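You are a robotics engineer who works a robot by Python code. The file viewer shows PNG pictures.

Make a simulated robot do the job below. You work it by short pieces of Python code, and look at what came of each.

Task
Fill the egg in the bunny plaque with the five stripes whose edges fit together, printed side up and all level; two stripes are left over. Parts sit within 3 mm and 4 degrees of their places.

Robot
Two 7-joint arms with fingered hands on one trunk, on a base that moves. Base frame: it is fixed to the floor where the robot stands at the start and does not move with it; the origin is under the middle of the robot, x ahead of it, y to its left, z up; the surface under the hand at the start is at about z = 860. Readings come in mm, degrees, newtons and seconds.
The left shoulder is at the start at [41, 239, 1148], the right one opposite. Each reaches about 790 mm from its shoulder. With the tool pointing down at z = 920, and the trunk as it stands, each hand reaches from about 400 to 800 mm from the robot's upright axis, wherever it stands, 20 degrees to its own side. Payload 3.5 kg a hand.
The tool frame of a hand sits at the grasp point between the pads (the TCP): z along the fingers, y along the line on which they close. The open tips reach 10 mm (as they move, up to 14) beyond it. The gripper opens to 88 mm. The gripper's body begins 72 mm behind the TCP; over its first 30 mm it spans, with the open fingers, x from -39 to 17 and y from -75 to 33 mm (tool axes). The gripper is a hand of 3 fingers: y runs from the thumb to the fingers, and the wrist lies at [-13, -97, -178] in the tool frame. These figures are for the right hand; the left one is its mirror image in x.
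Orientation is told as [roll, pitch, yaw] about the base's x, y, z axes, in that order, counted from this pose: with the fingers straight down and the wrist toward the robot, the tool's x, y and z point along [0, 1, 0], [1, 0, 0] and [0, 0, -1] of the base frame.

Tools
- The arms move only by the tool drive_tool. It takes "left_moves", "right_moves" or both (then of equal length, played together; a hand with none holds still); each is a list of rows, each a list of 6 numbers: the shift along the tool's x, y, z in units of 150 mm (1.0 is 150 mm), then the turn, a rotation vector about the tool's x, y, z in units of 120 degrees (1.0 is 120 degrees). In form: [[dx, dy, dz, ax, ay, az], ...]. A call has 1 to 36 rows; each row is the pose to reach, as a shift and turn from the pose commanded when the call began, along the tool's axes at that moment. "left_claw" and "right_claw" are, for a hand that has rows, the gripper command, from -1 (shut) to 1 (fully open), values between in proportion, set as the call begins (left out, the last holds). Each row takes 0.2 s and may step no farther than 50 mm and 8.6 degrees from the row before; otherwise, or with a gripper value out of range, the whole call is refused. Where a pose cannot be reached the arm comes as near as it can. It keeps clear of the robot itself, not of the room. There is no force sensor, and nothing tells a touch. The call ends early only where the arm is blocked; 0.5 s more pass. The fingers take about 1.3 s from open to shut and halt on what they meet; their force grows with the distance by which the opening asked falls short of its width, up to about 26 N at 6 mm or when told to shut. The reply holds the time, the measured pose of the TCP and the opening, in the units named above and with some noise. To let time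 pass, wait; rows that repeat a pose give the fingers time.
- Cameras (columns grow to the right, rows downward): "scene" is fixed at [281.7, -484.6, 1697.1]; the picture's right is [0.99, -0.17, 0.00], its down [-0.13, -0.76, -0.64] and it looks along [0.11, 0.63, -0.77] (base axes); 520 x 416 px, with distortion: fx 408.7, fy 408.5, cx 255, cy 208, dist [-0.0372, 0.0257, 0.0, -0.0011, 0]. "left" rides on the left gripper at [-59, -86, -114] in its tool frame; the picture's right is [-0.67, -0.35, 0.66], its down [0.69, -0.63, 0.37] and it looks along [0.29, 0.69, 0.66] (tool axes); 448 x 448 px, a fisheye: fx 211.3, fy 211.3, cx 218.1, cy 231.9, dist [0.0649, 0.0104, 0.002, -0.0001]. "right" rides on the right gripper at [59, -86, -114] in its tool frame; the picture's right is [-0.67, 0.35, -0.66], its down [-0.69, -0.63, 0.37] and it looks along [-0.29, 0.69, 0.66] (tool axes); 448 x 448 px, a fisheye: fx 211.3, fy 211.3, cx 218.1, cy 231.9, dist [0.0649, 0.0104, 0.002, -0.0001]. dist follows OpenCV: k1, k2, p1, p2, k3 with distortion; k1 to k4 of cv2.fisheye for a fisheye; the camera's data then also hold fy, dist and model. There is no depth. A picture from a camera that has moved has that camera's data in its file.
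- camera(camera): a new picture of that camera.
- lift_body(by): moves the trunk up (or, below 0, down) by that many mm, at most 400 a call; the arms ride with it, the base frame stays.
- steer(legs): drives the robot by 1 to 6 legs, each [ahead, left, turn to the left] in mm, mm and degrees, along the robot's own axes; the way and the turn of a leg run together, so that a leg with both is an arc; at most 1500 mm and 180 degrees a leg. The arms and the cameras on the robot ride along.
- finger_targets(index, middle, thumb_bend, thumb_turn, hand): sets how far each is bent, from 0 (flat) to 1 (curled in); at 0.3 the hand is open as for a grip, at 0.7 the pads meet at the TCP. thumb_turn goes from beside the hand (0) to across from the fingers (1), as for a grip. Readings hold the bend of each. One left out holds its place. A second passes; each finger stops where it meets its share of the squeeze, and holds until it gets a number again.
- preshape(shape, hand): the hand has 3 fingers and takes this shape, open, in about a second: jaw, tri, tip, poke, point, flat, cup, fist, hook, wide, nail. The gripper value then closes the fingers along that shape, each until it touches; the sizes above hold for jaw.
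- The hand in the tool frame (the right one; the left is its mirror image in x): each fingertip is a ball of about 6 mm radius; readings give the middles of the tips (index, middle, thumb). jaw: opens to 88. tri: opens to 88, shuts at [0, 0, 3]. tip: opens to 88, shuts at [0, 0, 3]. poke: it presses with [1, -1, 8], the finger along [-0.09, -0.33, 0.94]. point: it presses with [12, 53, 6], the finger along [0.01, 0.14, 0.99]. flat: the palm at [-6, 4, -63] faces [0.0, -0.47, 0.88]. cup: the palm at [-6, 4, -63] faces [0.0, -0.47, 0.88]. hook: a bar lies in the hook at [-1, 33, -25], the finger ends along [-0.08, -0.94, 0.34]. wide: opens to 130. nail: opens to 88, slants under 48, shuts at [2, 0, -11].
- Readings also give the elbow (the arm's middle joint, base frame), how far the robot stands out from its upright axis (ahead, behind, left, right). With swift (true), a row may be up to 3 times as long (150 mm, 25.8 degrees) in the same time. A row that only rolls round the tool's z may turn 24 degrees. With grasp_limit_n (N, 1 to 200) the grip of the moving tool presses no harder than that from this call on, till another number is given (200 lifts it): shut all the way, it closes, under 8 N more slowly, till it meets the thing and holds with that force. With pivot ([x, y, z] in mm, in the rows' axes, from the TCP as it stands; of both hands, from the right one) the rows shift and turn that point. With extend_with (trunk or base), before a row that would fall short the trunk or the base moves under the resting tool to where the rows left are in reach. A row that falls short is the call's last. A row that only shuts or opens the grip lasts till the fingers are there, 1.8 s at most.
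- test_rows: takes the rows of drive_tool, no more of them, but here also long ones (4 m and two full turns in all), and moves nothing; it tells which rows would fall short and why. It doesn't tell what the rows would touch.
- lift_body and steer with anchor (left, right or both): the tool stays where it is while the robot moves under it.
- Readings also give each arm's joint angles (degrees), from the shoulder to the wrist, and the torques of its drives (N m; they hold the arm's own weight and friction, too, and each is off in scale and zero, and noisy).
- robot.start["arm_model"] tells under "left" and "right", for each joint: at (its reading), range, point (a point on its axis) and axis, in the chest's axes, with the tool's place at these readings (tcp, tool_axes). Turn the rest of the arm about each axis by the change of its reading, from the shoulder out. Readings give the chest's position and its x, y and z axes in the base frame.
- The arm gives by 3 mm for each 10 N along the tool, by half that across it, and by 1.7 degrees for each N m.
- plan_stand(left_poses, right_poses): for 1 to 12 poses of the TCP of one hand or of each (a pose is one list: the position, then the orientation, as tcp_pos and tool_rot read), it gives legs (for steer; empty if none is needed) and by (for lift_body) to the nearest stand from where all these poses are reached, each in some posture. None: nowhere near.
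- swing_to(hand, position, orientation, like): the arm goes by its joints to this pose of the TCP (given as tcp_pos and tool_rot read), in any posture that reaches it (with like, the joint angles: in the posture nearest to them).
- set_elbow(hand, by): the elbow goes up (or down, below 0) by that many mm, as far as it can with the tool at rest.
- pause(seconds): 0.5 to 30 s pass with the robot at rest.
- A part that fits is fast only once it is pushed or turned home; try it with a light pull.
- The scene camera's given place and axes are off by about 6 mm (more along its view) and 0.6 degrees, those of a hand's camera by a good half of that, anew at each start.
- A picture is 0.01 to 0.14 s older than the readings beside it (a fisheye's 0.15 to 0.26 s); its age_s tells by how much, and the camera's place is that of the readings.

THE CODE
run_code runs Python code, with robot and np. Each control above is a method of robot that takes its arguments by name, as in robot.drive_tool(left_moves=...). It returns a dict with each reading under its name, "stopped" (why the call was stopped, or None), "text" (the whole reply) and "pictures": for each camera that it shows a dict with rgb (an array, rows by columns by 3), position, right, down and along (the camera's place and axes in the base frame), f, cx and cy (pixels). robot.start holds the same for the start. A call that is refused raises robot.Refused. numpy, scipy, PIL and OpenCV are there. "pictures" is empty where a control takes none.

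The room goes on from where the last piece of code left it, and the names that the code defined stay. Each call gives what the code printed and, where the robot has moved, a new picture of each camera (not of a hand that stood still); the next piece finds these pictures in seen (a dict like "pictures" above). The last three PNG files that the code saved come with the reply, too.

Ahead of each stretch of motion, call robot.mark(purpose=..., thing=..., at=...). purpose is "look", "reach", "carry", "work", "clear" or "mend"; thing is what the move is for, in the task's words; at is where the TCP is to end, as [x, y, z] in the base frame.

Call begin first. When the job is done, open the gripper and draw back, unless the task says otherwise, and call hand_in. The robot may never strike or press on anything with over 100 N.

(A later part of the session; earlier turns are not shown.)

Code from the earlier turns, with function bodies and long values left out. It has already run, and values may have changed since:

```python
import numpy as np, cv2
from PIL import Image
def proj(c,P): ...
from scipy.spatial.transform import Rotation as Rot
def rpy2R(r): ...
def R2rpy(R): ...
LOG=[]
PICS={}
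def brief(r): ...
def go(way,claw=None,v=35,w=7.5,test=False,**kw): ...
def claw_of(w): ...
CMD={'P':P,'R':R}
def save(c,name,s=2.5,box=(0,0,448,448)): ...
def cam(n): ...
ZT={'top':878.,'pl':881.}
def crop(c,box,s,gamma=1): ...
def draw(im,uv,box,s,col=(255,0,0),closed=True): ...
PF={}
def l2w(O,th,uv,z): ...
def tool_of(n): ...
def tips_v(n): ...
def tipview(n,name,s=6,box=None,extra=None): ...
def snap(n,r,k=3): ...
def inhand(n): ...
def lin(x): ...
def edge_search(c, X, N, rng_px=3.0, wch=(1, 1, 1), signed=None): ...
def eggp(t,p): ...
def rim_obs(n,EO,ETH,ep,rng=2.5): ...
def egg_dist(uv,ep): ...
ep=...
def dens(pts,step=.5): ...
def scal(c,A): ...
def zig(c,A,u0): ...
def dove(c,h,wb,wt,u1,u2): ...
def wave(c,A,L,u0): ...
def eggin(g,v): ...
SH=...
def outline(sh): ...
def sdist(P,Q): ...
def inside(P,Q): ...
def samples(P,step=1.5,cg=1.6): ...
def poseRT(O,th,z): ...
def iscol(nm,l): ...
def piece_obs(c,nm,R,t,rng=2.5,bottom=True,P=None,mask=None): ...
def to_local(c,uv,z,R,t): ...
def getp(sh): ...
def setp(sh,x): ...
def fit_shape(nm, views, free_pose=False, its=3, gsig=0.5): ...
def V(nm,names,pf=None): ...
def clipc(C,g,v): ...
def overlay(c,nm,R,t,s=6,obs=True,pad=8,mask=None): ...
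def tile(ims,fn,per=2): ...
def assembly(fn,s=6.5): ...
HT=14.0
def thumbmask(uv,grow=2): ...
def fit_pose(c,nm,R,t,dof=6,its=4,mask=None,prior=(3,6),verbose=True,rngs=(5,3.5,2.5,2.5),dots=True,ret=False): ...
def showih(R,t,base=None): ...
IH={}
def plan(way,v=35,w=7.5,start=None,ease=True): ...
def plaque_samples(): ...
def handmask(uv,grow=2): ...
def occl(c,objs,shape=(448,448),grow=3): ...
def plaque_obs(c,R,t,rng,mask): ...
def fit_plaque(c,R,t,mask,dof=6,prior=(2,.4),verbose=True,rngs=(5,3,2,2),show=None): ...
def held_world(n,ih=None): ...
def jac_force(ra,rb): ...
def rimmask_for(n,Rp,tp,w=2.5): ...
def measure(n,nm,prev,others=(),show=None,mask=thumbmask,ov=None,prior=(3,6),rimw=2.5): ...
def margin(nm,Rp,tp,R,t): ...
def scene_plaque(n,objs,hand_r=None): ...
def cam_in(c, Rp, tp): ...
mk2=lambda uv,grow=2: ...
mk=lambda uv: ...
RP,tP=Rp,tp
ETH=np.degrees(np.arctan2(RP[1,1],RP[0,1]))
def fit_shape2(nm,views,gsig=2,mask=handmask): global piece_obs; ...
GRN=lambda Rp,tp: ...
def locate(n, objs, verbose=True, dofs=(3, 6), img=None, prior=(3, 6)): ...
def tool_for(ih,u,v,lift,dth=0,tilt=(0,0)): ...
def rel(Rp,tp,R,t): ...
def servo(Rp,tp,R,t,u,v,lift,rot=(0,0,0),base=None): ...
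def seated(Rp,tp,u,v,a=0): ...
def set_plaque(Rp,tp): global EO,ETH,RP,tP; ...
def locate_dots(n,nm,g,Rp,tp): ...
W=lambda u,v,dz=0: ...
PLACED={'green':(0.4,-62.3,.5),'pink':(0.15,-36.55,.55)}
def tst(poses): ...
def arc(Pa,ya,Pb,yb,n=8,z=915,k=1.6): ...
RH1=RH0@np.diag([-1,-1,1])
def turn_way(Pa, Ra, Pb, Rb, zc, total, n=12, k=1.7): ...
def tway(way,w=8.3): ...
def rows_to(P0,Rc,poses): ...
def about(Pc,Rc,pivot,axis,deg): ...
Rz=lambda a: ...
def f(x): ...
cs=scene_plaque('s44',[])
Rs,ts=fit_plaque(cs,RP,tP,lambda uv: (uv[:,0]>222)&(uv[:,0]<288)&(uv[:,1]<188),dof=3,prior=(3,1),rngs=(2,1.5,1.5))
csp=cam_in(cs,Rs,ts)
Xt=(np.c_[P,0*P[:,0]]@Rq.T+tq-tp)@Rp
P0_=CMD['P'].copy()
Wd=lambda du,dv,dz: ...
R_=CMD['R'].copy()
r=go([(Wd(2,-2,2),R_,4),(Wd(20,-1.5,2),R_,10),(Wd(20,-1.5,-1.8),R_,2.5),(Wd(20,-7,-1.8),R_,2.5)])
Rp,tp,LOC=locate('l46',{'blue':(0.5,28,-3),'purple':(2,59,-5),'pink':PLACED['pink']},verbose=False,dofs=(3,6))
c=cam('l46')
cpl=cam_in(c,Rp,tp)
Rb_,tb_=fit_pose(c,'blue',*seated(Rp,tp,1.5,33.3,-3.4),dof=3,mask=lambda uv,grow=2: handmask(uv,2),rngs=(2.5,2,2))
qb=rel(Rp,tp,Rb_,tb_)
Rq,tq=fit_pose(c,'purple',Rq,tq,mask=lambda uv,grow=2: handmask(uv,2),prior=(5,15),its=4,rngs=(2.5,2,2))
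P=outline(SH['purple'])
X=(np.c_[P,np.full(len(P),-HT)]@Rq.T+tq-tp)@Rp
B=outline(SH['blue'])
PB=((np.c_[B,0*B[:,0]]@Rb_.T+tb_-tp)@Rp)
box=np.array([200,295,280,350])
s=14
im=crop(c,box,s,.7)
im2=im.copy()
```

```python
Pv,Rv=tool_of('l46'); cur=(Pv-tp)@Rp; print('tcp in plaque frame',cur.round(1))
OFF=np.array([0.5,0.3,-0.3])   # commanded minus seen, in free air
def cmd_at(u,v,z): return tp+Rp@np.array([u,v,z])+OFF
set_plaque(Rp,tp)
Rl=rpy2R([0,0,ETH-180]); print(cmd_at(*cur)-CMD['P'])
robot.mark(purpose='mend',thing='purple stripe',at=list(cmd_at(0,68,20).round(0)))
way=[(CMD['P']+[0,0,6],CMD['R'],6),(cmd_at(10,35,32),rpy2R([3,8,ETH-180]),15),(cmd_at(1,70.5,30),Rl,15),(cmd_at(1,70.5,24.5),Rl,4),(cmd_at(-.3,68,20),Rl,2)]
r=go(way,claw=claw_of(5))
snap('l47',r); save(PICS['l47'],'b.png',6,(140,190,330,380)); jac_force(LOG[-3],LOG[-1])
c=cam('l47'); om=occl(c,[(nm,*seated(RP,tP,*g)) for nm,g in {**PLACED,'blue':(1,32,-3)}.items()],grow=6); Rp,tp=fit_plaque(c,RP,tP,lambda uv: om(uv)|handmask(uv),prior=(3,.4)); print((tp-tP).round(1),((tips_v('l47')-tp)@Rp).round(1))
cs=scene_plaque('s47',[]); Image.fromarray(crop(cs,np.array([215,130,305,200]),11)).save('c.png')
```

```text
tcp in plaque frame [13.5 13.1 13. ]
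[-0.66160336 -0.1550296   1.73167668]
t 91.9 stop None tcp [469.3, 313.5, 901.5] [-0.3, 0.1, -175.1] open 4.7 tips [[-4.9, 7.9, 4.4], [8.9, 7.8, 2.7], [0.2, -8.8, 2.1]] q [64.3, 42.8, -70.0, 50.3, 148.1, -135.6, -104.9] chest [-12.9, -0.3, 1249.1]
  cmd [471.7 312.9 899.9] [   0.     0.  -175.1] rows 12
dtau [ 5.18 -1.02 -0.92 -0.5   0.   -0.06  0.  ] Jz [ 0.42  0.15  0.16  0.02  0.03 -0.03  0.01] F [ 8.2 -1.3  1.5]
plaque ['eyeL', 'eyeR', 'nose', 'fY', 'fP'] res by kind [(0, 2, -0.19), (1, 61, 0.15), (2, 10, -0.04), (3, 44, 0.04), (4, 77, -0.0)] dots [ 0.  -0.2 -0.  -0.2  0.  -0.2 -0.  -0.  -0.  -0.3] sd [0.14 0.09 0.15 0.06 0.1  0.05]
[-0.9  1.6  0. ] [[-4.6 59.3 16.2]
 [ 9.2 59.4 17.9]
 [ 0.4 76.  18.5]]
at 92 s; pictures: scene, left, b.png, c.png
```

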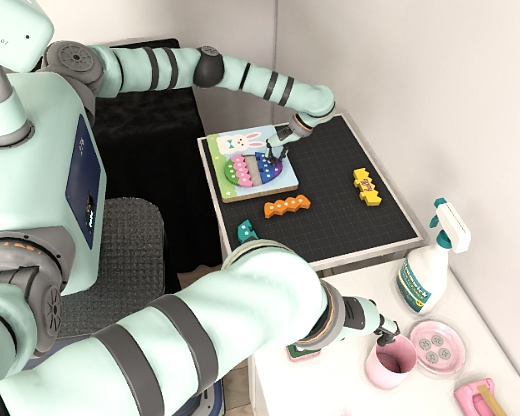

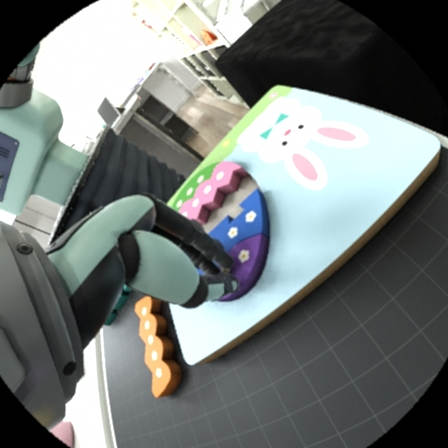

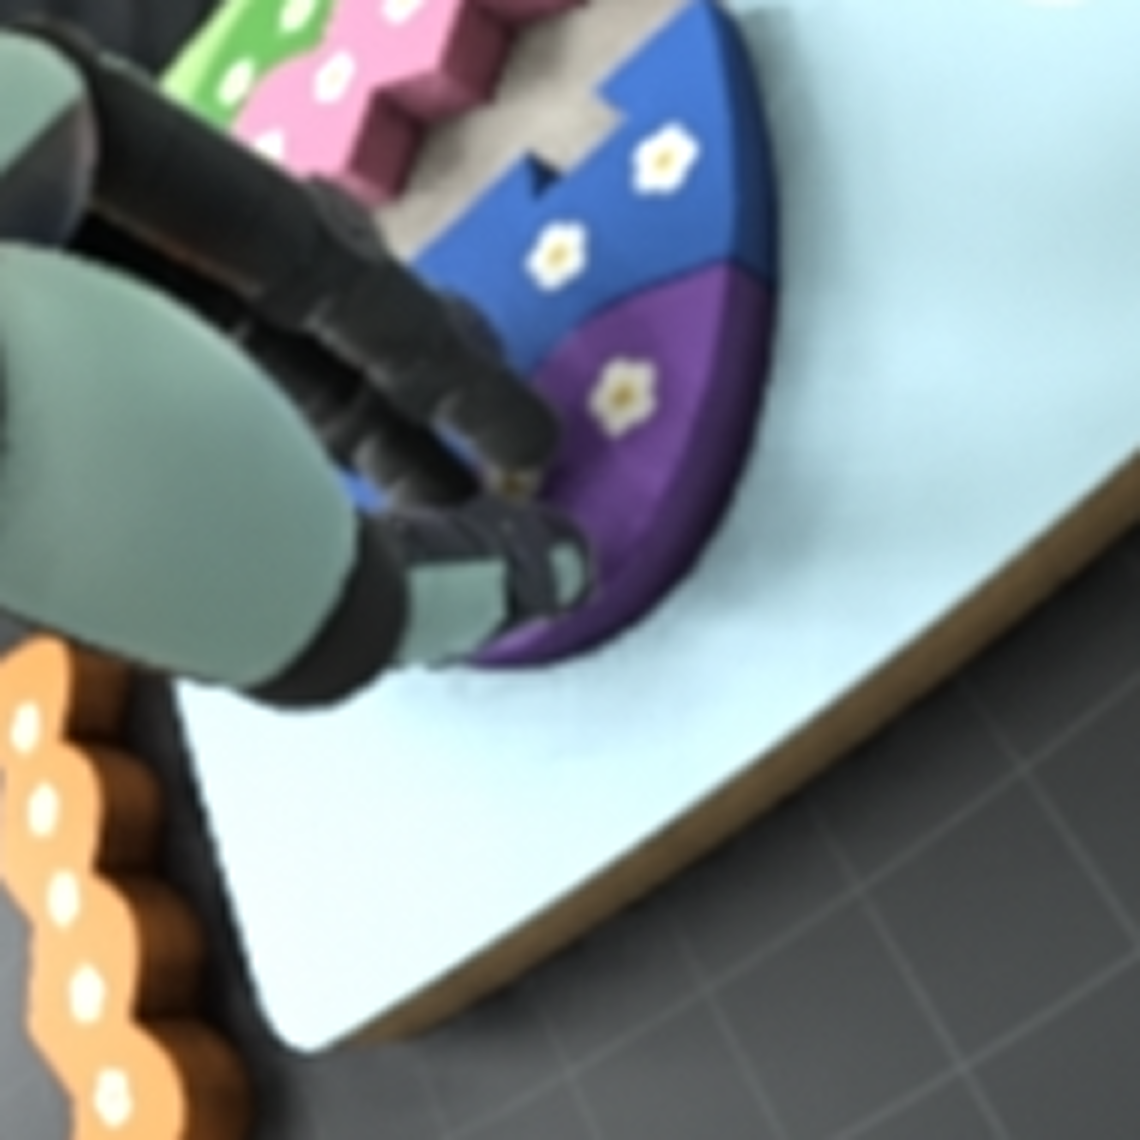

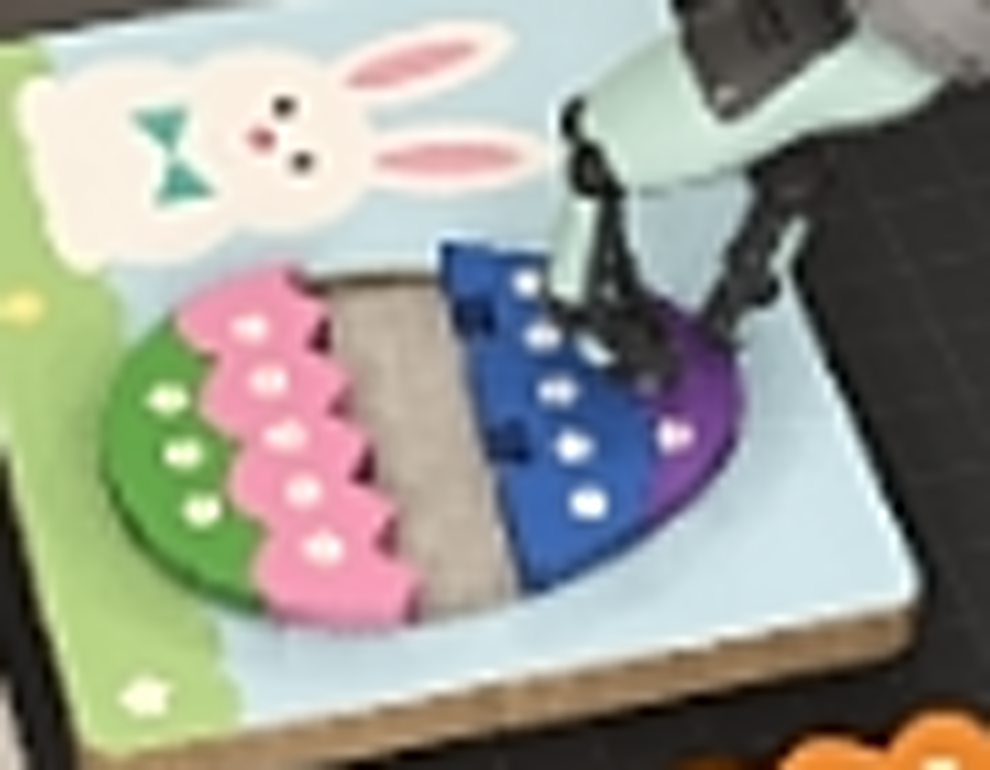

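```python
Rp,tp,LOC=locate('l47',{'blue':(1.5,33,-3.5),'purple':(2,59,-4),'pink':PLACED['pink']},verbose=False,dofs=(3,))
Rs,ts=fit_plaque(cs,RP,tP,lambda uv: (uv[:,0]>222)&(uv[:,0]<305)&(uv[:,1]<188),dof=3,prior=(3,1),rngs=(2,1.5,1.5))
print('scene blue',locate_dots('s47','blue',LOC['blue'],Rs,ts))
def pose_fingers(u,v,z,tilt,opening):
    # hand turned half round; mid of the two fingertips at (u,v,z) in the plaque's frame
    Rt=Rp@Rot.from_euler('x',tilt,degrees=True).as_matrix()@RH1.T
    return tp+Rp@np.array([u,v,z])-Rt@np.array([2,opening/2+6.6,3.2])+OFF,Rt
OFF=CMD['P']-tool_of('l47')[0]; print(OFF); OFF=np.array([1.3,0.5,-1.])
fl=lambda u: LOC['blue'][1]-19.4+(u-LOC['blue'][0])*np.tan(np.radians(LOC['blue'][2]))
v0=fl(44)-8; print(v0)
A=pose_fingers(36,v0+3,19,15,32); B=pose_fingers(37,v0,5.3,16,32); C=pose_fingers(36.5,10.8,5.3,16,32)
robot.mark(purpose='work',thing='blue stripe',at=list(C[0].round(0)))
way=[(CMD['P']+[0,0,6],CMD['R'],8),(*A,18),(*B,6)]
print(tway(way+[(*C,3)]))
r=go(way,claw=claw_of(32)); snap('l48',r)
Rp,tp,LOC=locate('l48',{**LOC},verbose=False,dofs=(3,)); print(((tips_v('l48')-tp)@Rp).round(1))
```

```text
plaque shift [-0.9   1.68  0.06] [ 0.17  0.04 -0.17]
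   blue 3 [ 1.82 32.98  0.  ] [ 0.   -0.   -3.76]
   purple 3 [ 2.47 57.39 -0.  ] [-0.   -0.   -3.33]
   pink 3 [  0.02 -36.38   0.  ] [0.  0.  0.2]
plaque ['fY', 'fP', 'fW'] res by kind [(3, 77, -0.01)] dots [-0.1  0.  -0.1 -0.   0.   0. ] sd [0.5  0.17 0.13]
scene blue (array([ 1.53, 33.55, -3.85]), 'scale', np.float64(1.0022), 4)
[ 2.12762221 -0.47638084 -1.4925374 ]
2.804261366423713
(11, 'every row is in reach')
t 93.8 stop None tcp [428.9, 275.9, 894.6] [-0.3, 16.2, -175.3] open 31.5 tips [[-4.5, 22.0, 3.9], [9.5, 22.2, 3.7], [0.3, -22.6, 1.8]] q [53.7, 54.8, -62.8, 88.4, 124.9, -113.1, -96.2] chest [-13.4, -0.2, 1249.1]
  cmd [430.3 275.8 894.3] [  -0.2   16.  -175.3] rows 8
plaque shift [-0.85  0.49 -0.56] [ 0.02  0.05 -0.08]
   blue 3 [ 1.87 32.92 -0.  ] [-0.    0.   -3.89]
   purple 3 [ 3.71 58.56  0.  ] [ 0.   -0.   -4.29]
   pink 3 [  0.1  -36.72  -0.  ] [0.   0.   0.22]
[[28.8  3.6  4.6]
 [42.8  3.4  4.6]
 [33.7 45.9 19. ]]
at 94 s; pictures: scene, left
```

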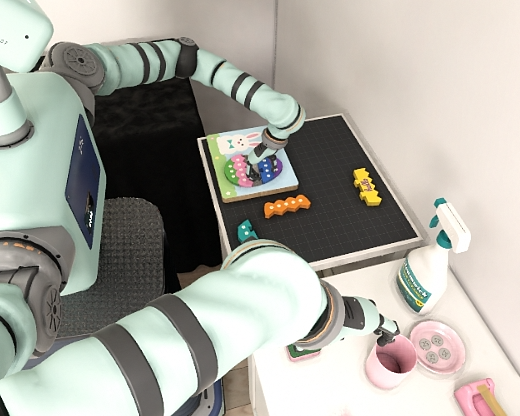

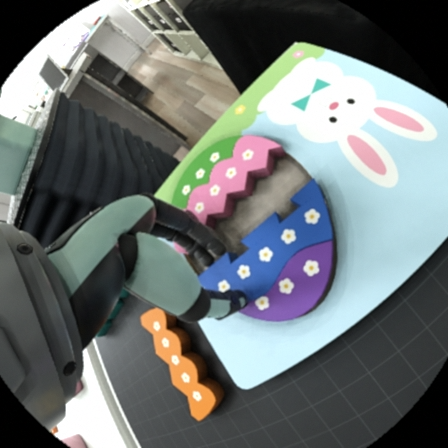

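```python
r=go([(CMD['P']+RP@np.array([-1.5,7.3,0]),CMD['R'],2.5)]); snap('l49',r)
Rp,tp,LOC=locate('l49',{'blue':(0.5,35,-1),'purple':(0.5,60.3,-1),'pink':PLACED['pink']},verbose=False,dofs=(3,),img='a.png'); print(((tips_v('l49')-tp)@Rp).round(1))
for nm in LOC: print(nm,locate_dots('l49',nm,LOC[nm],Rp,tp))
margin('blue',Rp,tp,*seated(Rp,tp,*LOC['blue'])); jac_force(LOG[-2],LOG[-1])
```

```text
t 95.2 stop None tcp [437.3, 277.8, 895.7] [-0.2, 16.2, -175.3] open 31.7 tips [[-4.5, 22.0, 3.9], [9.2, 22.3, 4.3], [0.3, -22.6, 1.8]] q [54.4, 54.1, -62.7, 86.3, 125.3, -113.7, -97.2] chest [-13.3, -0.2, 1249.1]
  cmd [437.5 277.9 894.3] [  -0.2   16.  -175.3] rows 5
plaque shift [ 0.56  0.71 -0.11] [-0.04  0.01 -0.08]
   blue 3 [ 0.39 35.3  -0.  ] [ 0.  -0.   0.3]
   purple 3 [ 0.81 60.34 -0.  ] [ 0.    0.   -0.54]
   pink 3 [  0.14 -36.66  -0.  ] [-0.   -0.    0.25]
[[27.6 10.7  5. ]
 [41.3 10.5  4.5]
 [32.6 52.9 19.5]]
blue (array([ 0.03, 35.69,  0.09]), 'scale', np.float64(1.0005), 4)
purple (array([ 0.25, 61.07,  0.54]), 'scale', np.float64(0.9994), 3)
pink (array([  0.03, -36.57,   0.23]), 'scale', np.float64(0.9987), 4)
   left gap to rim -0.11 at [-42.  20.] z over rim -5.0;   mid gap to rim 14.94 at [20. 21.] z over rim -5.0;   right gap to rim -0.77 at [46. 12.] z over rim -5.0;
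dtau [ 0.08 -0.32  0.07 -0.07 -0.21  0.04  0.02] Jz [ 0.39  0.12  0.26  0.07  0.02 -0.01  0.  ] F [ 1.3 -0.4 -1.2]
at 95 s; pictures: scene, left, a.png
```

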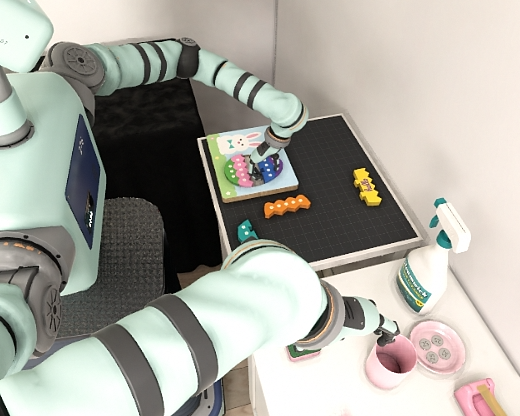

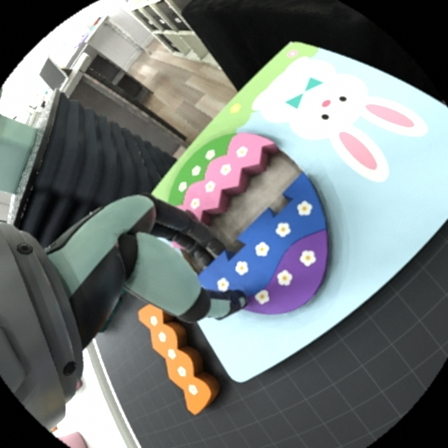

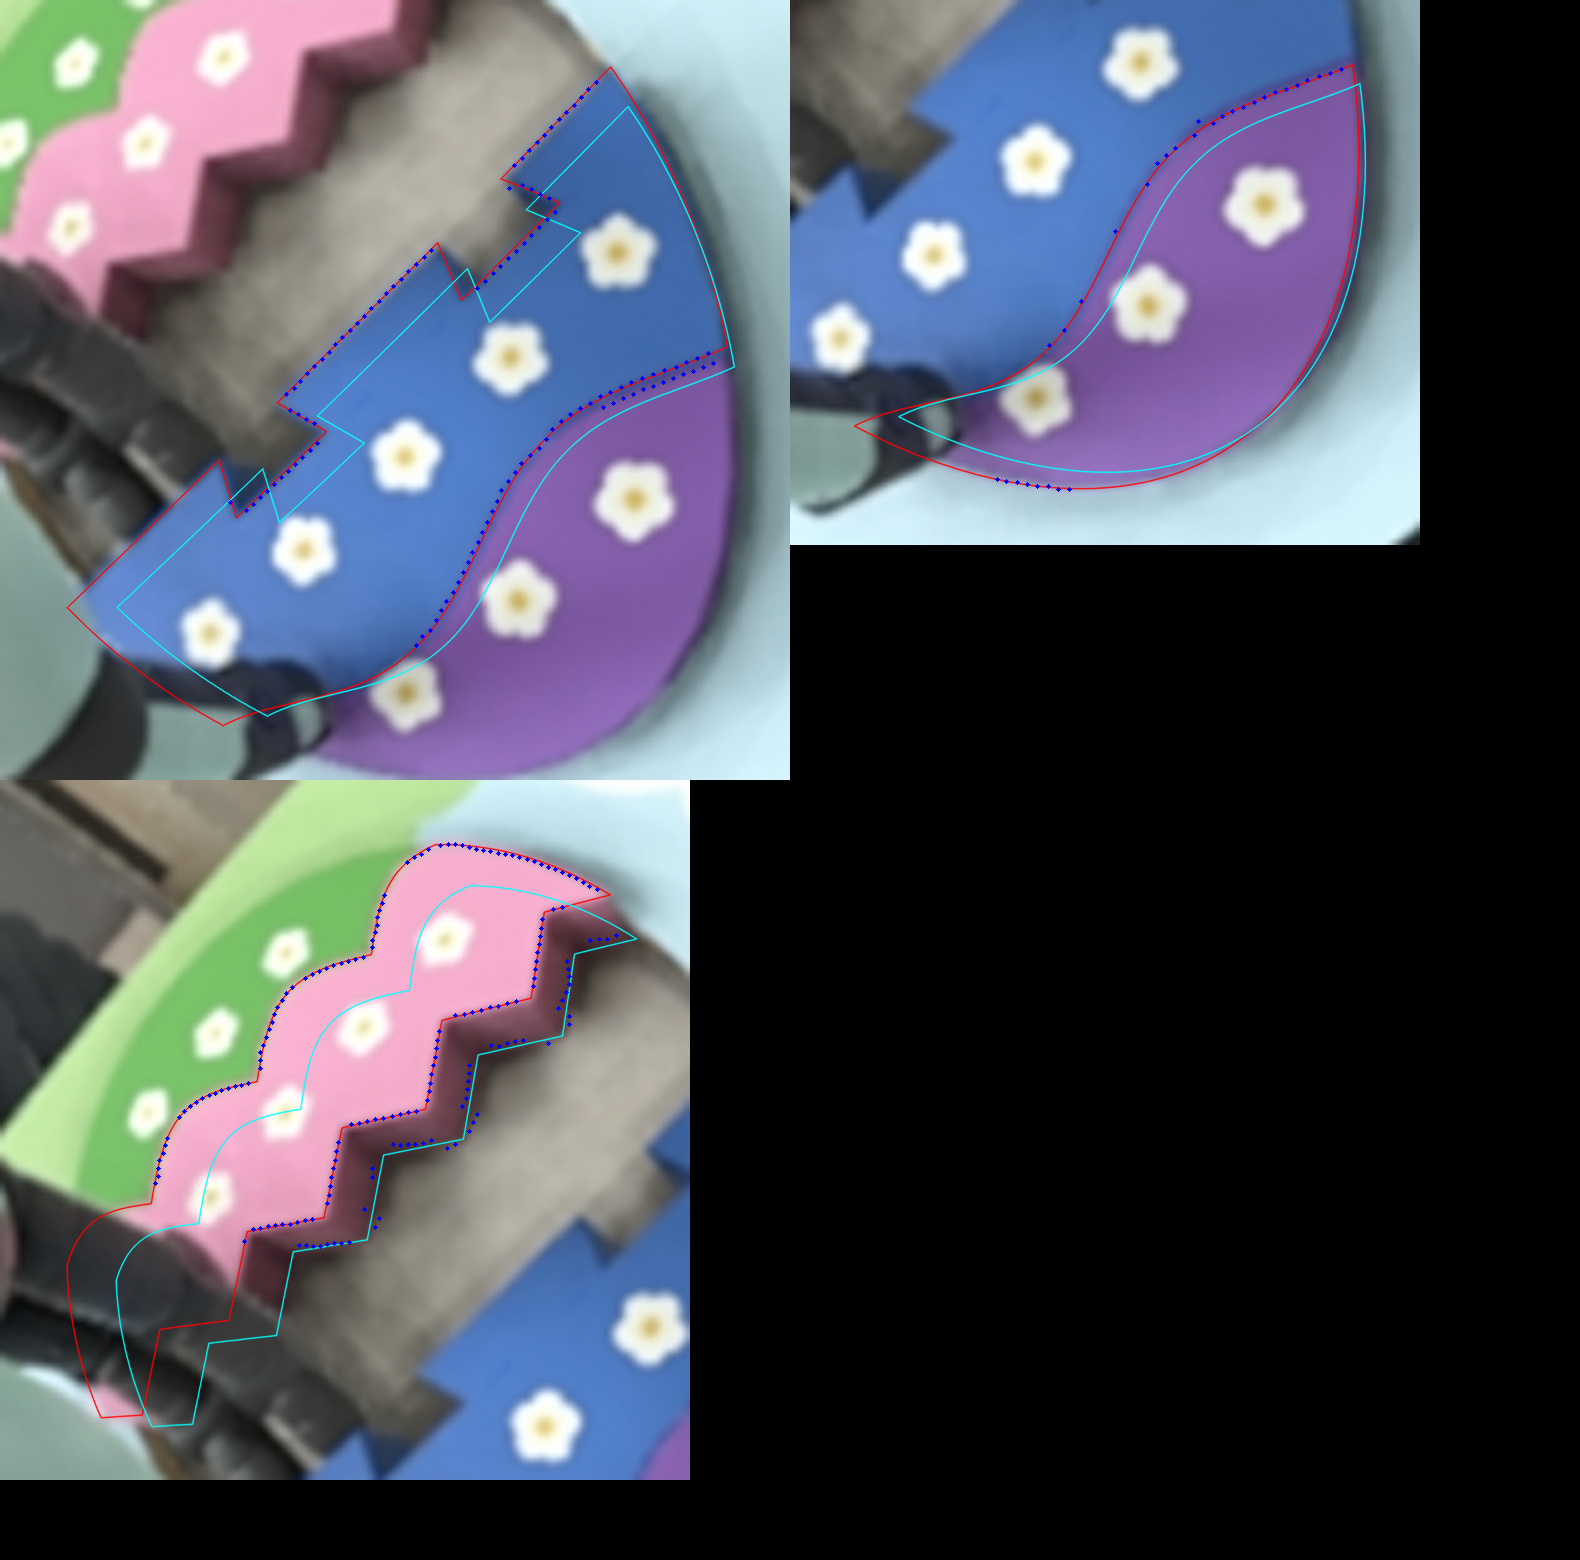

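```python
set_plaque(Rp,tp); PLACED.update(blue=(0.15,35.55,.15),purple=(0.3,60.9,.3),pink=(0.06,-36.6,.23))
robot.mark(purpose='reach',thing='yellow stripe',at=[698,197,874])
Gy=l2w(PF['yellow'][0],PF['yellow'][1],[-7.8,-2.7],903.); print(Gy,PF['yellow'])
P1=CMD['P']+RP@np.array([0,-2.5,5]); P2=CMD['P']+np.array([-2,0,25.]); R1=CMD['R'].copy(); Rb=rpy2R([0,0,.56])
way=[(P1,R1,8),(P2,R1,20)]
tot=175.9; rest=Rot.from_matrix((Rz(tot)@R1).T@Rb).as_rotvec()
for i in range(1,13):
    f=i/12; g=np.clip((f-.35)/.65,0,1); g=g*g*(3-2*g); P=P2+(Gy-P2)*g; P[2]=920 if f<.85 else 920+(903-920)*(f-.85)/.15
    way.append((P,Rz(tot*f)@R1@Rot.from_rotvec(rest*f).as_matrix()))
res=tway(way+[(Gy-[0,0,30],Rb,11)]); print(res)
if 'every row' in res[1]:
    r=go(way,w=8.3,claw=claw_of(46)); snap('l50',r); save(PICS['l50'],'a.png')
```

```text
[697.94900536 196.5070734  903.        ] (array([695.17302815, 204.28035781]), np.float64(-179.4409478827635), 0)
(28, 'left hand would fall short: row 27, 28 (row 27: the arm is stretched; short by 4.0 mm and 0.0 degrees; the last pose is in reach with the trunk moved ')
at 95 s; pictures: scene
```

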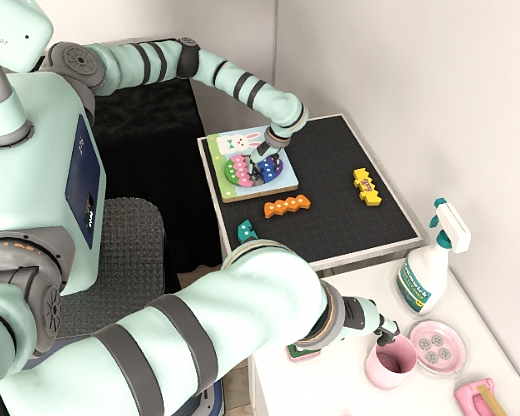

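```python
Gy[2]=950
way=[(P1,R1,8),(P2,R1,20)]
for i in range(1,13):
    f=i/12; g=np.clip((f-.35)/.65,0,1); g=g*g*(3-2*g); P=P2+(Gy-P2)*g; P[2]=P2[2]+(950-P2[2])*f
    way.append((P,Rz(tot*f)@R1@Rot.from_rotvec(rest*f).as_matrix()))
res=tway(way); print(res)
if 'every row' in res[1]:
    r=go(way,w=8.3,claw=claw_of(46)); snap('l50',r)
    r=robot.lift_body(by=-45); brief(r); LOG.append(r); CMD['P']=CMD['P']+[0,0,-45]
    snap('l51',r); save(PICS['l51'],'a.png')
```

```text
(25, 'every row is in reach')
t 101.1 stop None tcp [697.3, 195.9, 951.1] [0.1, -0.2, 0.6] open 45.1 tips [[-5.3, 29.0, 3.8], [9.1, 28.6, 4.1], [0.1, -30.0, 1.6]] q [75.6, 31.1, -75.6, 42.0, 78.7, -51.9, 50.8] chest [-12.8, -1.0, 1249.5]
  cmd [697.9 196.5 950. ] [0.  0.  0.6] rows 25
t 102.2 stop None tcp [695.9, 195.5, 906.5] [0.1, -0.1, 0.5] open 45.1 tips [[-5.3, 29.0, 3.8], [9.1, 28.6, 4.1], [0.1, -30.0, 1.6]] q [65.1, 28.0, -41.2, 49.5, 57.2, -67.9, 48.6] chest [-2.7, -1.1, 1204.0]
at 102 s; pictures: scene, right, left, a.png
```

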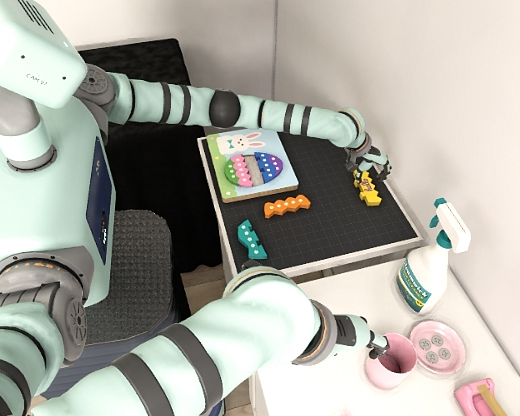

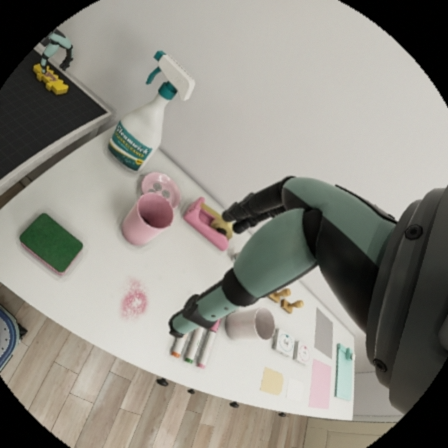

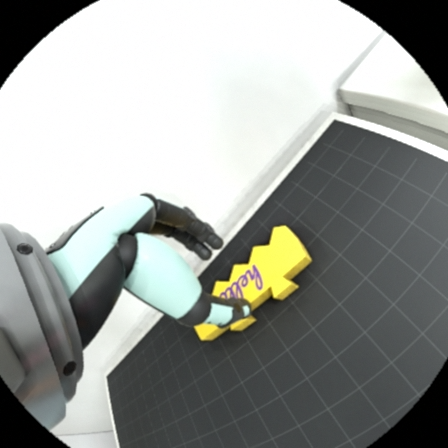

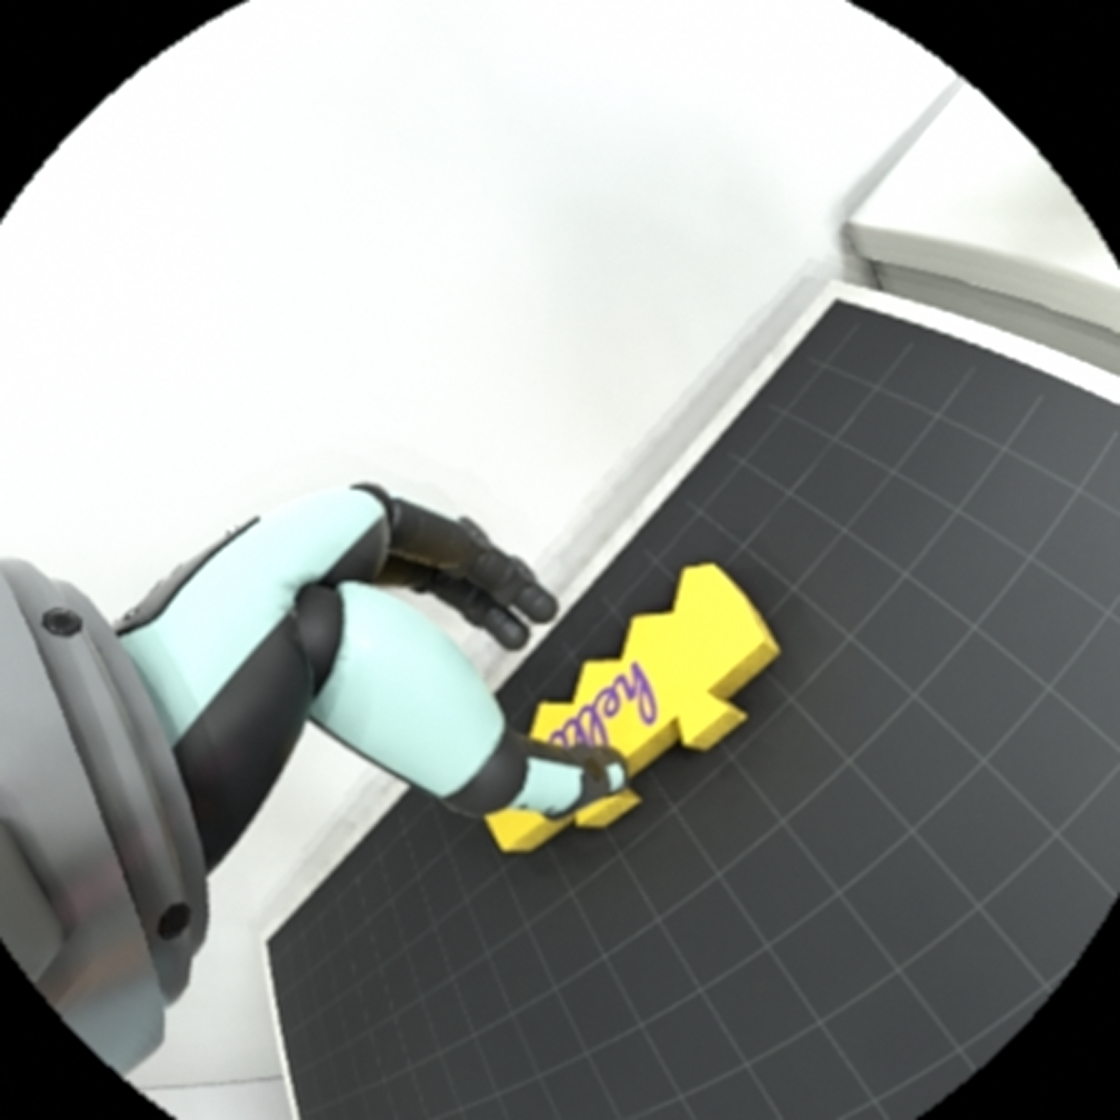

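```python
vs=[]
for n in ['l50','l51']:
    R,t=fit_pose(cam(n),'yellow',*poseRT(PF['yellow'][0],PF['yellow'][1],ZT['top']),dof=3,mask=handmask); print(t.round(2),np.degrees(np.arctan2(R[1,1],R[0,1])).round(2))
    R6,t6=fit_pose(cam(n),'yellow',R,t,dof=6,mask=handmask,prior=(2,.5)); print('  6dof',t6.round(2),np.degrees(Rot.from_matrix(R.T@R6).as_rotvec()).round(2)); vs.append((cam(n),R,t))
    if n=='l51': YR,Yt=R,t
for n in ['l2','l3','l36']:
    R,t=fit_pose(cam(n),'yellow',*poseRT(PF['yellow'][0],PF['yellow'][1],ZT['top']),dof=3,mask=handmask,verbose=False); vs.append((cam(n),R,t))
old_y=dict(SH['yellow']); print(getp(old_y).round(2)); print(PICS['l51']['rgb'][262,285].round(),PICS['l50']['rgb'][285,275].round())
vy=fit_shape2('yellow',vs)
tile([overlay(c,'yellow',R,t,5,mask=handmask) for c,R,t in vy[:2]],'a.png')
def place2d(nm,g):
    a=np.radians(g[2]); return outline(SH[nm])@np.array([[np.cos(a),np.sin(a)],[-np.sin(a),np.cos(a)]])+g[:2]
PBl=place2d('blue',np.array(PLACED['blue'])); PPk=place2d('pink',np.array(PLACED['pink']))
def clear(g):
    Y=place2d('yellow',np.array(g)); return round(min(sdist(PBl,Y[Y[:,1]>10]).min(),sdist(Y,PBl[PBl[:,1]<27]).min()),2),round(sdist(PPk,Y[Y[:,1]<-8]).min(),2),round(-egg_dist(Y,ep).max(),2)
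for v in (1,.5,0,-.5,-1,-1.5): print(v,[clear((u,v,.15)) for u in (-.6,-.3,0,.3)])
```

```text
yellow n 222 dots 0 med px 0.11 sd [0.07 0.03 0.06]
[696.29 205.18 875.68] -179.36
yellow n 221 dots 0 med px 0.08 sd [0.12 0.11 0.28 0.22 0.25 0.1 ]
  6dof [696.19 205.05 875.93] [-0.45 -0.4   0.13]
yellow n 186 dots 0 med px 0.16 sd [0.07 0.04 0.06]
[693.94 203.81 875.68] -179.37
yellow n 185 dots 0 med px 0.11 sd [0.11 0.1  0.21 0.2  0.2  0.1 ]
  6dof [694.33 204.1  874.86] [-0.33 -0.27  0.15]
[  0.41   0.13 -18.31   5.2    6.26  15.5    9.1   11.5   17.45 -29.98  15.97]
[255. 255.  97.] [146. 108. 160.]
yellow [224, 185, 282, 286, 277] med 0.12 [  0.38   0.02 -18.39   5.05   6.12  15.59   9.08  11.83  17.48 -30.02  16.03]
1 [(np.float64(-0.65), np.float64(1.74), np.float64(-0.72)), (np.float64(-0.65), np.float64(1.93), np.float64(-0.43)), (np.float64(-0.65), np.float64(2.12), np.float64(-0.14)), (np.float64(-0.65), np.float64(1.97), np.float64(-0.43))]
0.5 [(np.float64(-0.15), np.float64(1.36), np.float64(-0.59)), (np.float64(-0.15), np.float64(1.54), np.float64(-0.3)), (np.float64(-0.15), np.float64(1.73), np.float64(-0.02)), (np.float64(-0.15), np.float64(1.59), np.float64(-0.32))]
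0 [(np.float64(-0.26), np.float64(0.97), np.float64(-0.56)), (np.float64(0.03), np.float64(1.15), np.float64(-0.26)), (np.float64(0.19), np.float64(1.34), np.float64(-0.05)), (np.float64(-0.1), np.float64(1.2), np.float64(-0.35))]
-0.5 [(np.float64(-0.41), np.float64(0.58), np.float64(-0.58)), (np.float64(-0.12), np.float64(0.76), np.float64(-0.28)), (np.float64(0.04), np.float64(0.95), np.float64(-0.09)), (np.float64(-0.25), np.float64(0.81), np.float64(-0.39))]
-1 [(np.float64(-0.56), np.float64(0.19), np.float64(-0.6)), (np.float64(-0.27), np.float64(0.37), np.float64(-0.3)), (np.float64(-0.11), np.float64(0.56), np.float64(-0.14)), (np.float64(-0.39), np.float64(0.43), np.float64(-0.44))]
-1.5 [(np.float64(-0.71), np.float64(-0.2), np.float64(-0.63)), (np.float64(-0.42), np.float64(-0.01), np.float64(-0.33)), (np.float64(-0.25), np.float64(0.17), np.float64(-0.19)), (np.float64(-0.54), np.float64(0.04), np.float64(-0.49))]
at 102 s; pictures: a.png
```

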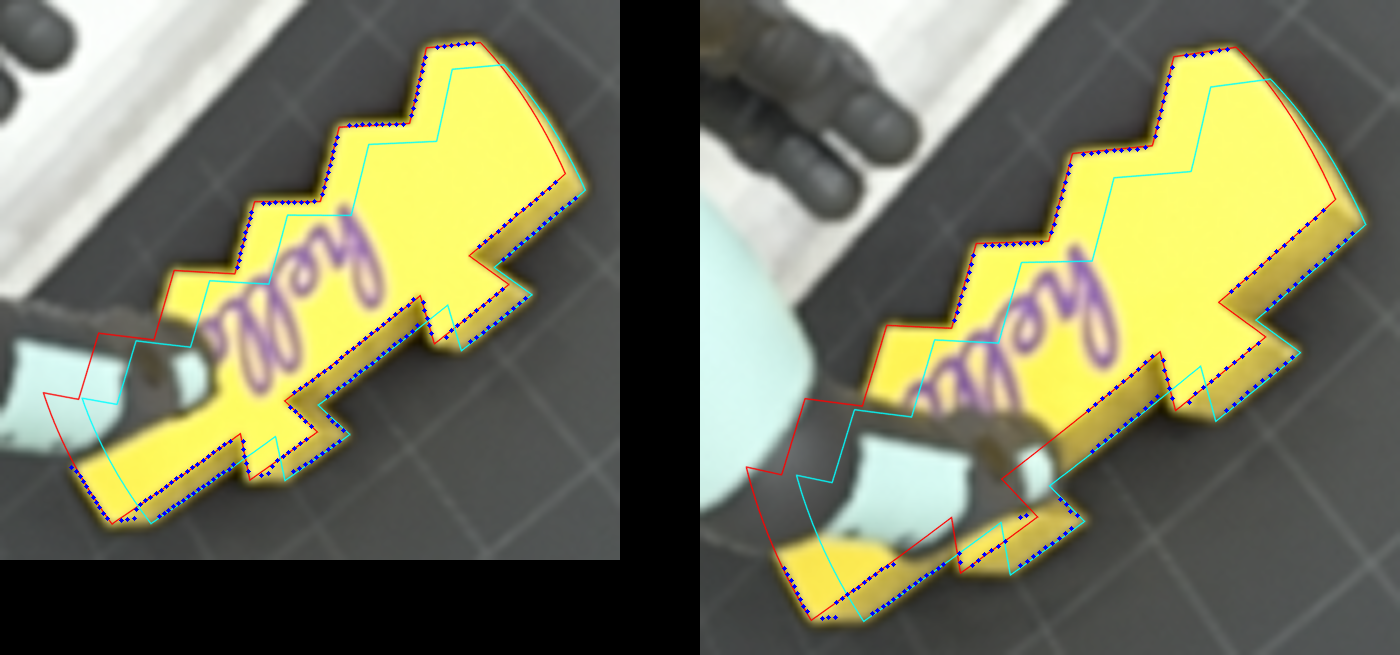

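```python
PF['yellow']=(np.array([695.0,204.4]),-179.4,0)
Gy=l2w(PF['yellow'][0],PF['yellow'][1],[-7.9,-2.7],874.2)+[1.5,.8,-1.3]
r=go([(Gy,[0,0,.6],11)]); snap('l52',r)
ch=inhand('l52'); P,R=tool_of('l52'); Rk,tk=poseRT(PF['yellow'][0],PF['yellow'][1],ZT['top'])
IH['l52']=fit_pose(ch,'yellow',R.T@Rk,R.T@(tk-P),mask=handmask,prior=(2,.4)); showih(*IH['l52'],base=RH1)
print(((np.array(r['left_fingertips'])-IH['l52'][1])@IH['l52'][0]).round(1))
tipview('l52','a.png',7,[160,190,310,340])
```

```text
t 103.4 stop None tcp [698.2, 195.9, 874.2] [0.0, 0.1, 0.5] open 45.1 tips [[-5.3, 29.0, 3.8], [9.1, 28.6, 4.1], [0.1, -30.0, 1.6]] q [64.5, 25.2, -42.3, 43.0, 54.9, -61.2, 45.0] chest [-2.2, -1.2, 1204.0]
  cmd [699.3 197.3 872.9] [0.  0.  0.6] rows 5
yellow n 121 dots 0 med px 0.08 sd [0.08 0.1  0.16 0.19 0.14 0.1 ]
  in hand t [ 7.82 -1.9   0.05] tilt about u,v,z [-0.32 -0.27  0.4 ]
[[-13.4 -30.8  -3.9]
 [  1.  -30.5  -4.2]
 [ -7.5  28.2  -1.4]]
at 103 s; pictures: scene, left, a.png
```

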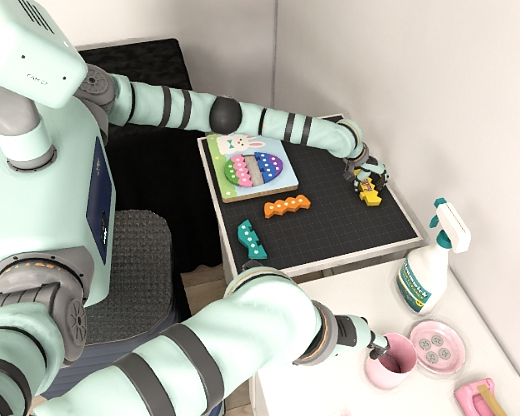

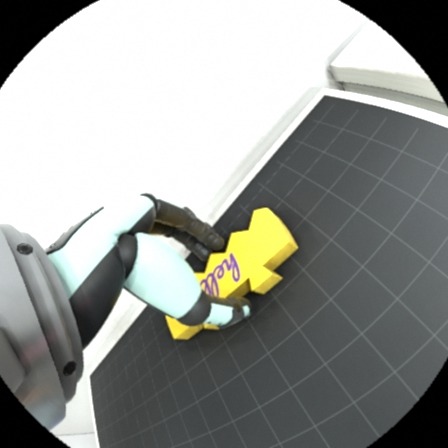

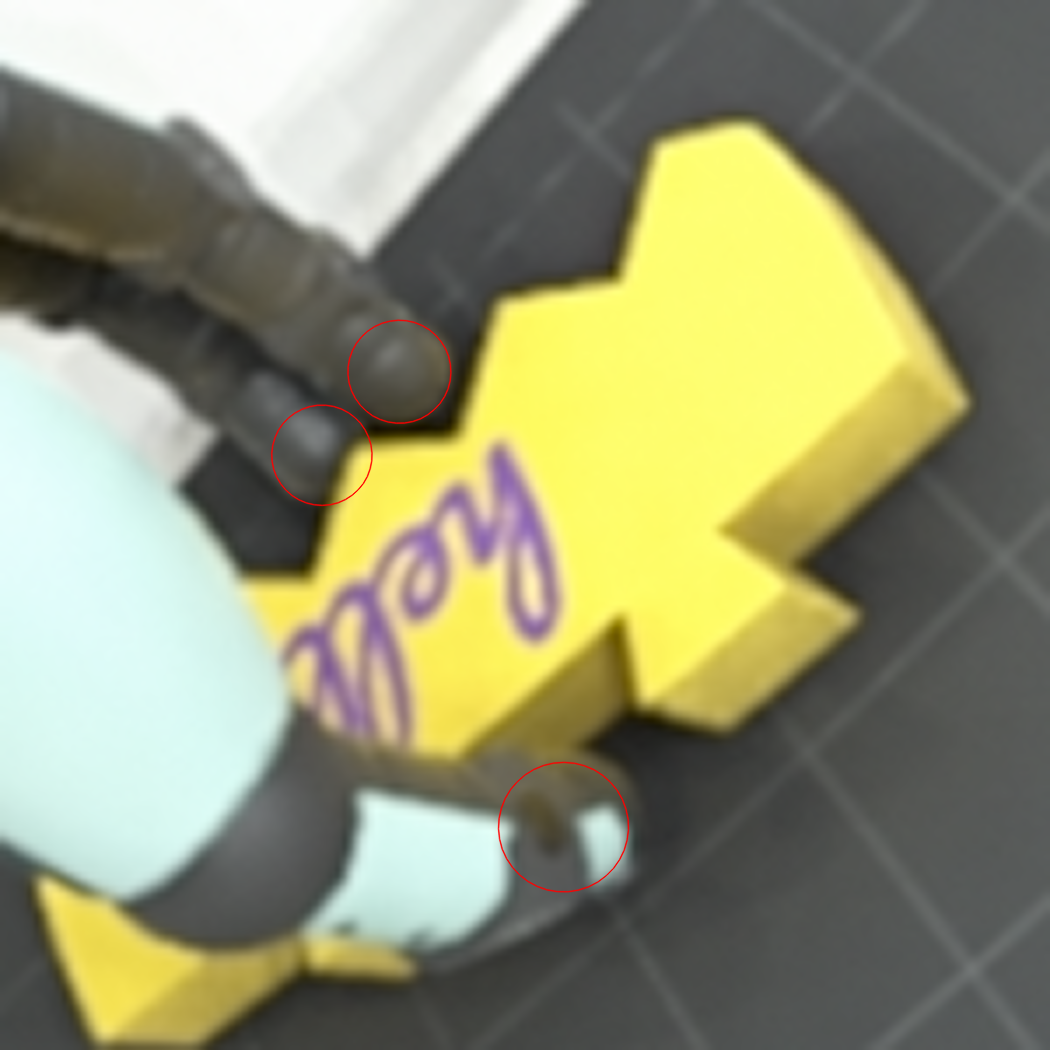

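```python
import inspect
print(CMD['P'],R2rpy(CMD['R']))
print(IH['l52'])
```

```text
[699.28257905 197.32870698 872.9       ] [0.  0.  0.6]
(array([[ 0.99996459, -0.00695331, -0.00473988],
       [-0.00698007, -0.99995967, -0.00565117],
       [-0.0047004 ,  0.00568405, -0.9999728 ]]), array([ 7.81972816, -1.90000777,  0.04631442]))
at 103 s; pictures: none, as the robot has not moved
```

```python
P=CMD['P']+np.array([0,0,-1.1])
r=go([(P,CMD['R'])])
r=go([(CMD['P'],CMD['R'])],claw=-1,grasp_limit_n=8)
c=snap('l53',r)
IH['l53']=fit_pose(inhand('l53'),'yellow',*IH['l52'],mask=thumbmask)
showih(*IH['l53'],base=RH1)
print(tips_v(r) if False else '')
Image.fromarray(overlay(inhand('l53'),'yellow',*IH['l53'],6,mask=thumbmask,pad=25)).save('a.png')
print(r['text'])
```

```text
t 103.9 stop None tcp [696.2, 197.1, 870.3] [0.0, 0.0, 0.5] open 45.1 tips [[-5.3, 29.0, 3.8], [9.1, 28.6, 4.1], [0.1, -30.0, 1.6]] q [64.4, 25.2, -42.3, 42.9, 54.8, -60.9, 44.9] chest [-2.4, -1.1, 1204.0]
  cmd [699.3 197.3 871.8] [0.  0.  0.6] rows 1
t 105.4 stop None tcp [696.1, 197.0, 870.1] [0.0, 0.1, 0.5] open 29.7 tips [[-4.9, 19.4, 3.0], [8.8, 19.8, 3.2], [-0.4, -22.7, 2.0]] q [64.3, 25.2, -42.3, 42.9, 54.8, -60.9, 44.9] chest [-2.3, -1.1, 1204.0]
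  cmd [699.3 197.3 871.8] [0.  0.  0.6] rows 1
yellow n 183 dots 0 med px 0.1 sd [0.08 0.1  0.15 0.16 0.12 0.09]
  in hand t [ 7.68 -2.2  -3.13] tilt about u,v,z [-0.14 -0.15  1.83]

t: 105.4
left_tcp_pos: [696.1, 197.0, 870.1]
left_tool_rot: [0.0, 0.1, 0.5]
left_opening: 29.7
left_shape: jaw
left_bend: [0.58, 0.57, 0.56, 1.0]
left_fingertips: [[-4.9, 19.4, 3.0], [8.8, 19.8, 3.2], [-0.4, -22.7, 2.0]]
left_joint angles: [64.3, 25.2, -42.3, 42.9, 54.8, -60.9, 44.9]
left_joint torques: [23.98, 4.79, 3.16, 3.21, -0.08, 0.14, 0.02]
left_elbow: [325.0, 293.7, 1090.3]
right_tcp_pos: [412.7, -317.0, 1165.3]
right_tool_rot: [0.0, 0.2, 0.0]
right_opening: 87.4
right_shape: jaw
right_bend: [0.3, 0.3, 0.3, 0.97]
right_fingertips: [[5.2, 48.1, 1.8], [-9.9, 50.1, 3.5], [0.5, -49.7, 1.4]]
right_joint angles: [8.1, 131.6, 6.1, 125.1, -91.4, 52.7, -146.6]
right_joint torques: [5.88, 9.02, 3.08, -3.21, -0.22, -0.23, -0.09]
right_elbow: [62.3, -463.2, 1408.2]
left joints allow a turn about the tool's z of: [30.0, -40.0]
trunk travel left (down, up): [-281.0, 174.0]
robot x, y, heading: [2.8, -1.4, 0.0]
stands out: [749.0, 230.0, 366.0, 541.0]
chest position: [-2.3, -1.1, 1204.0]
chest axes: [[0.9964, 0.0001, -0.0848], [0.0, 1.0, 0.0007], [0.0848, -0.0006, 0.9964]]
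at 105 s; pictures: scene, left, a.png
```

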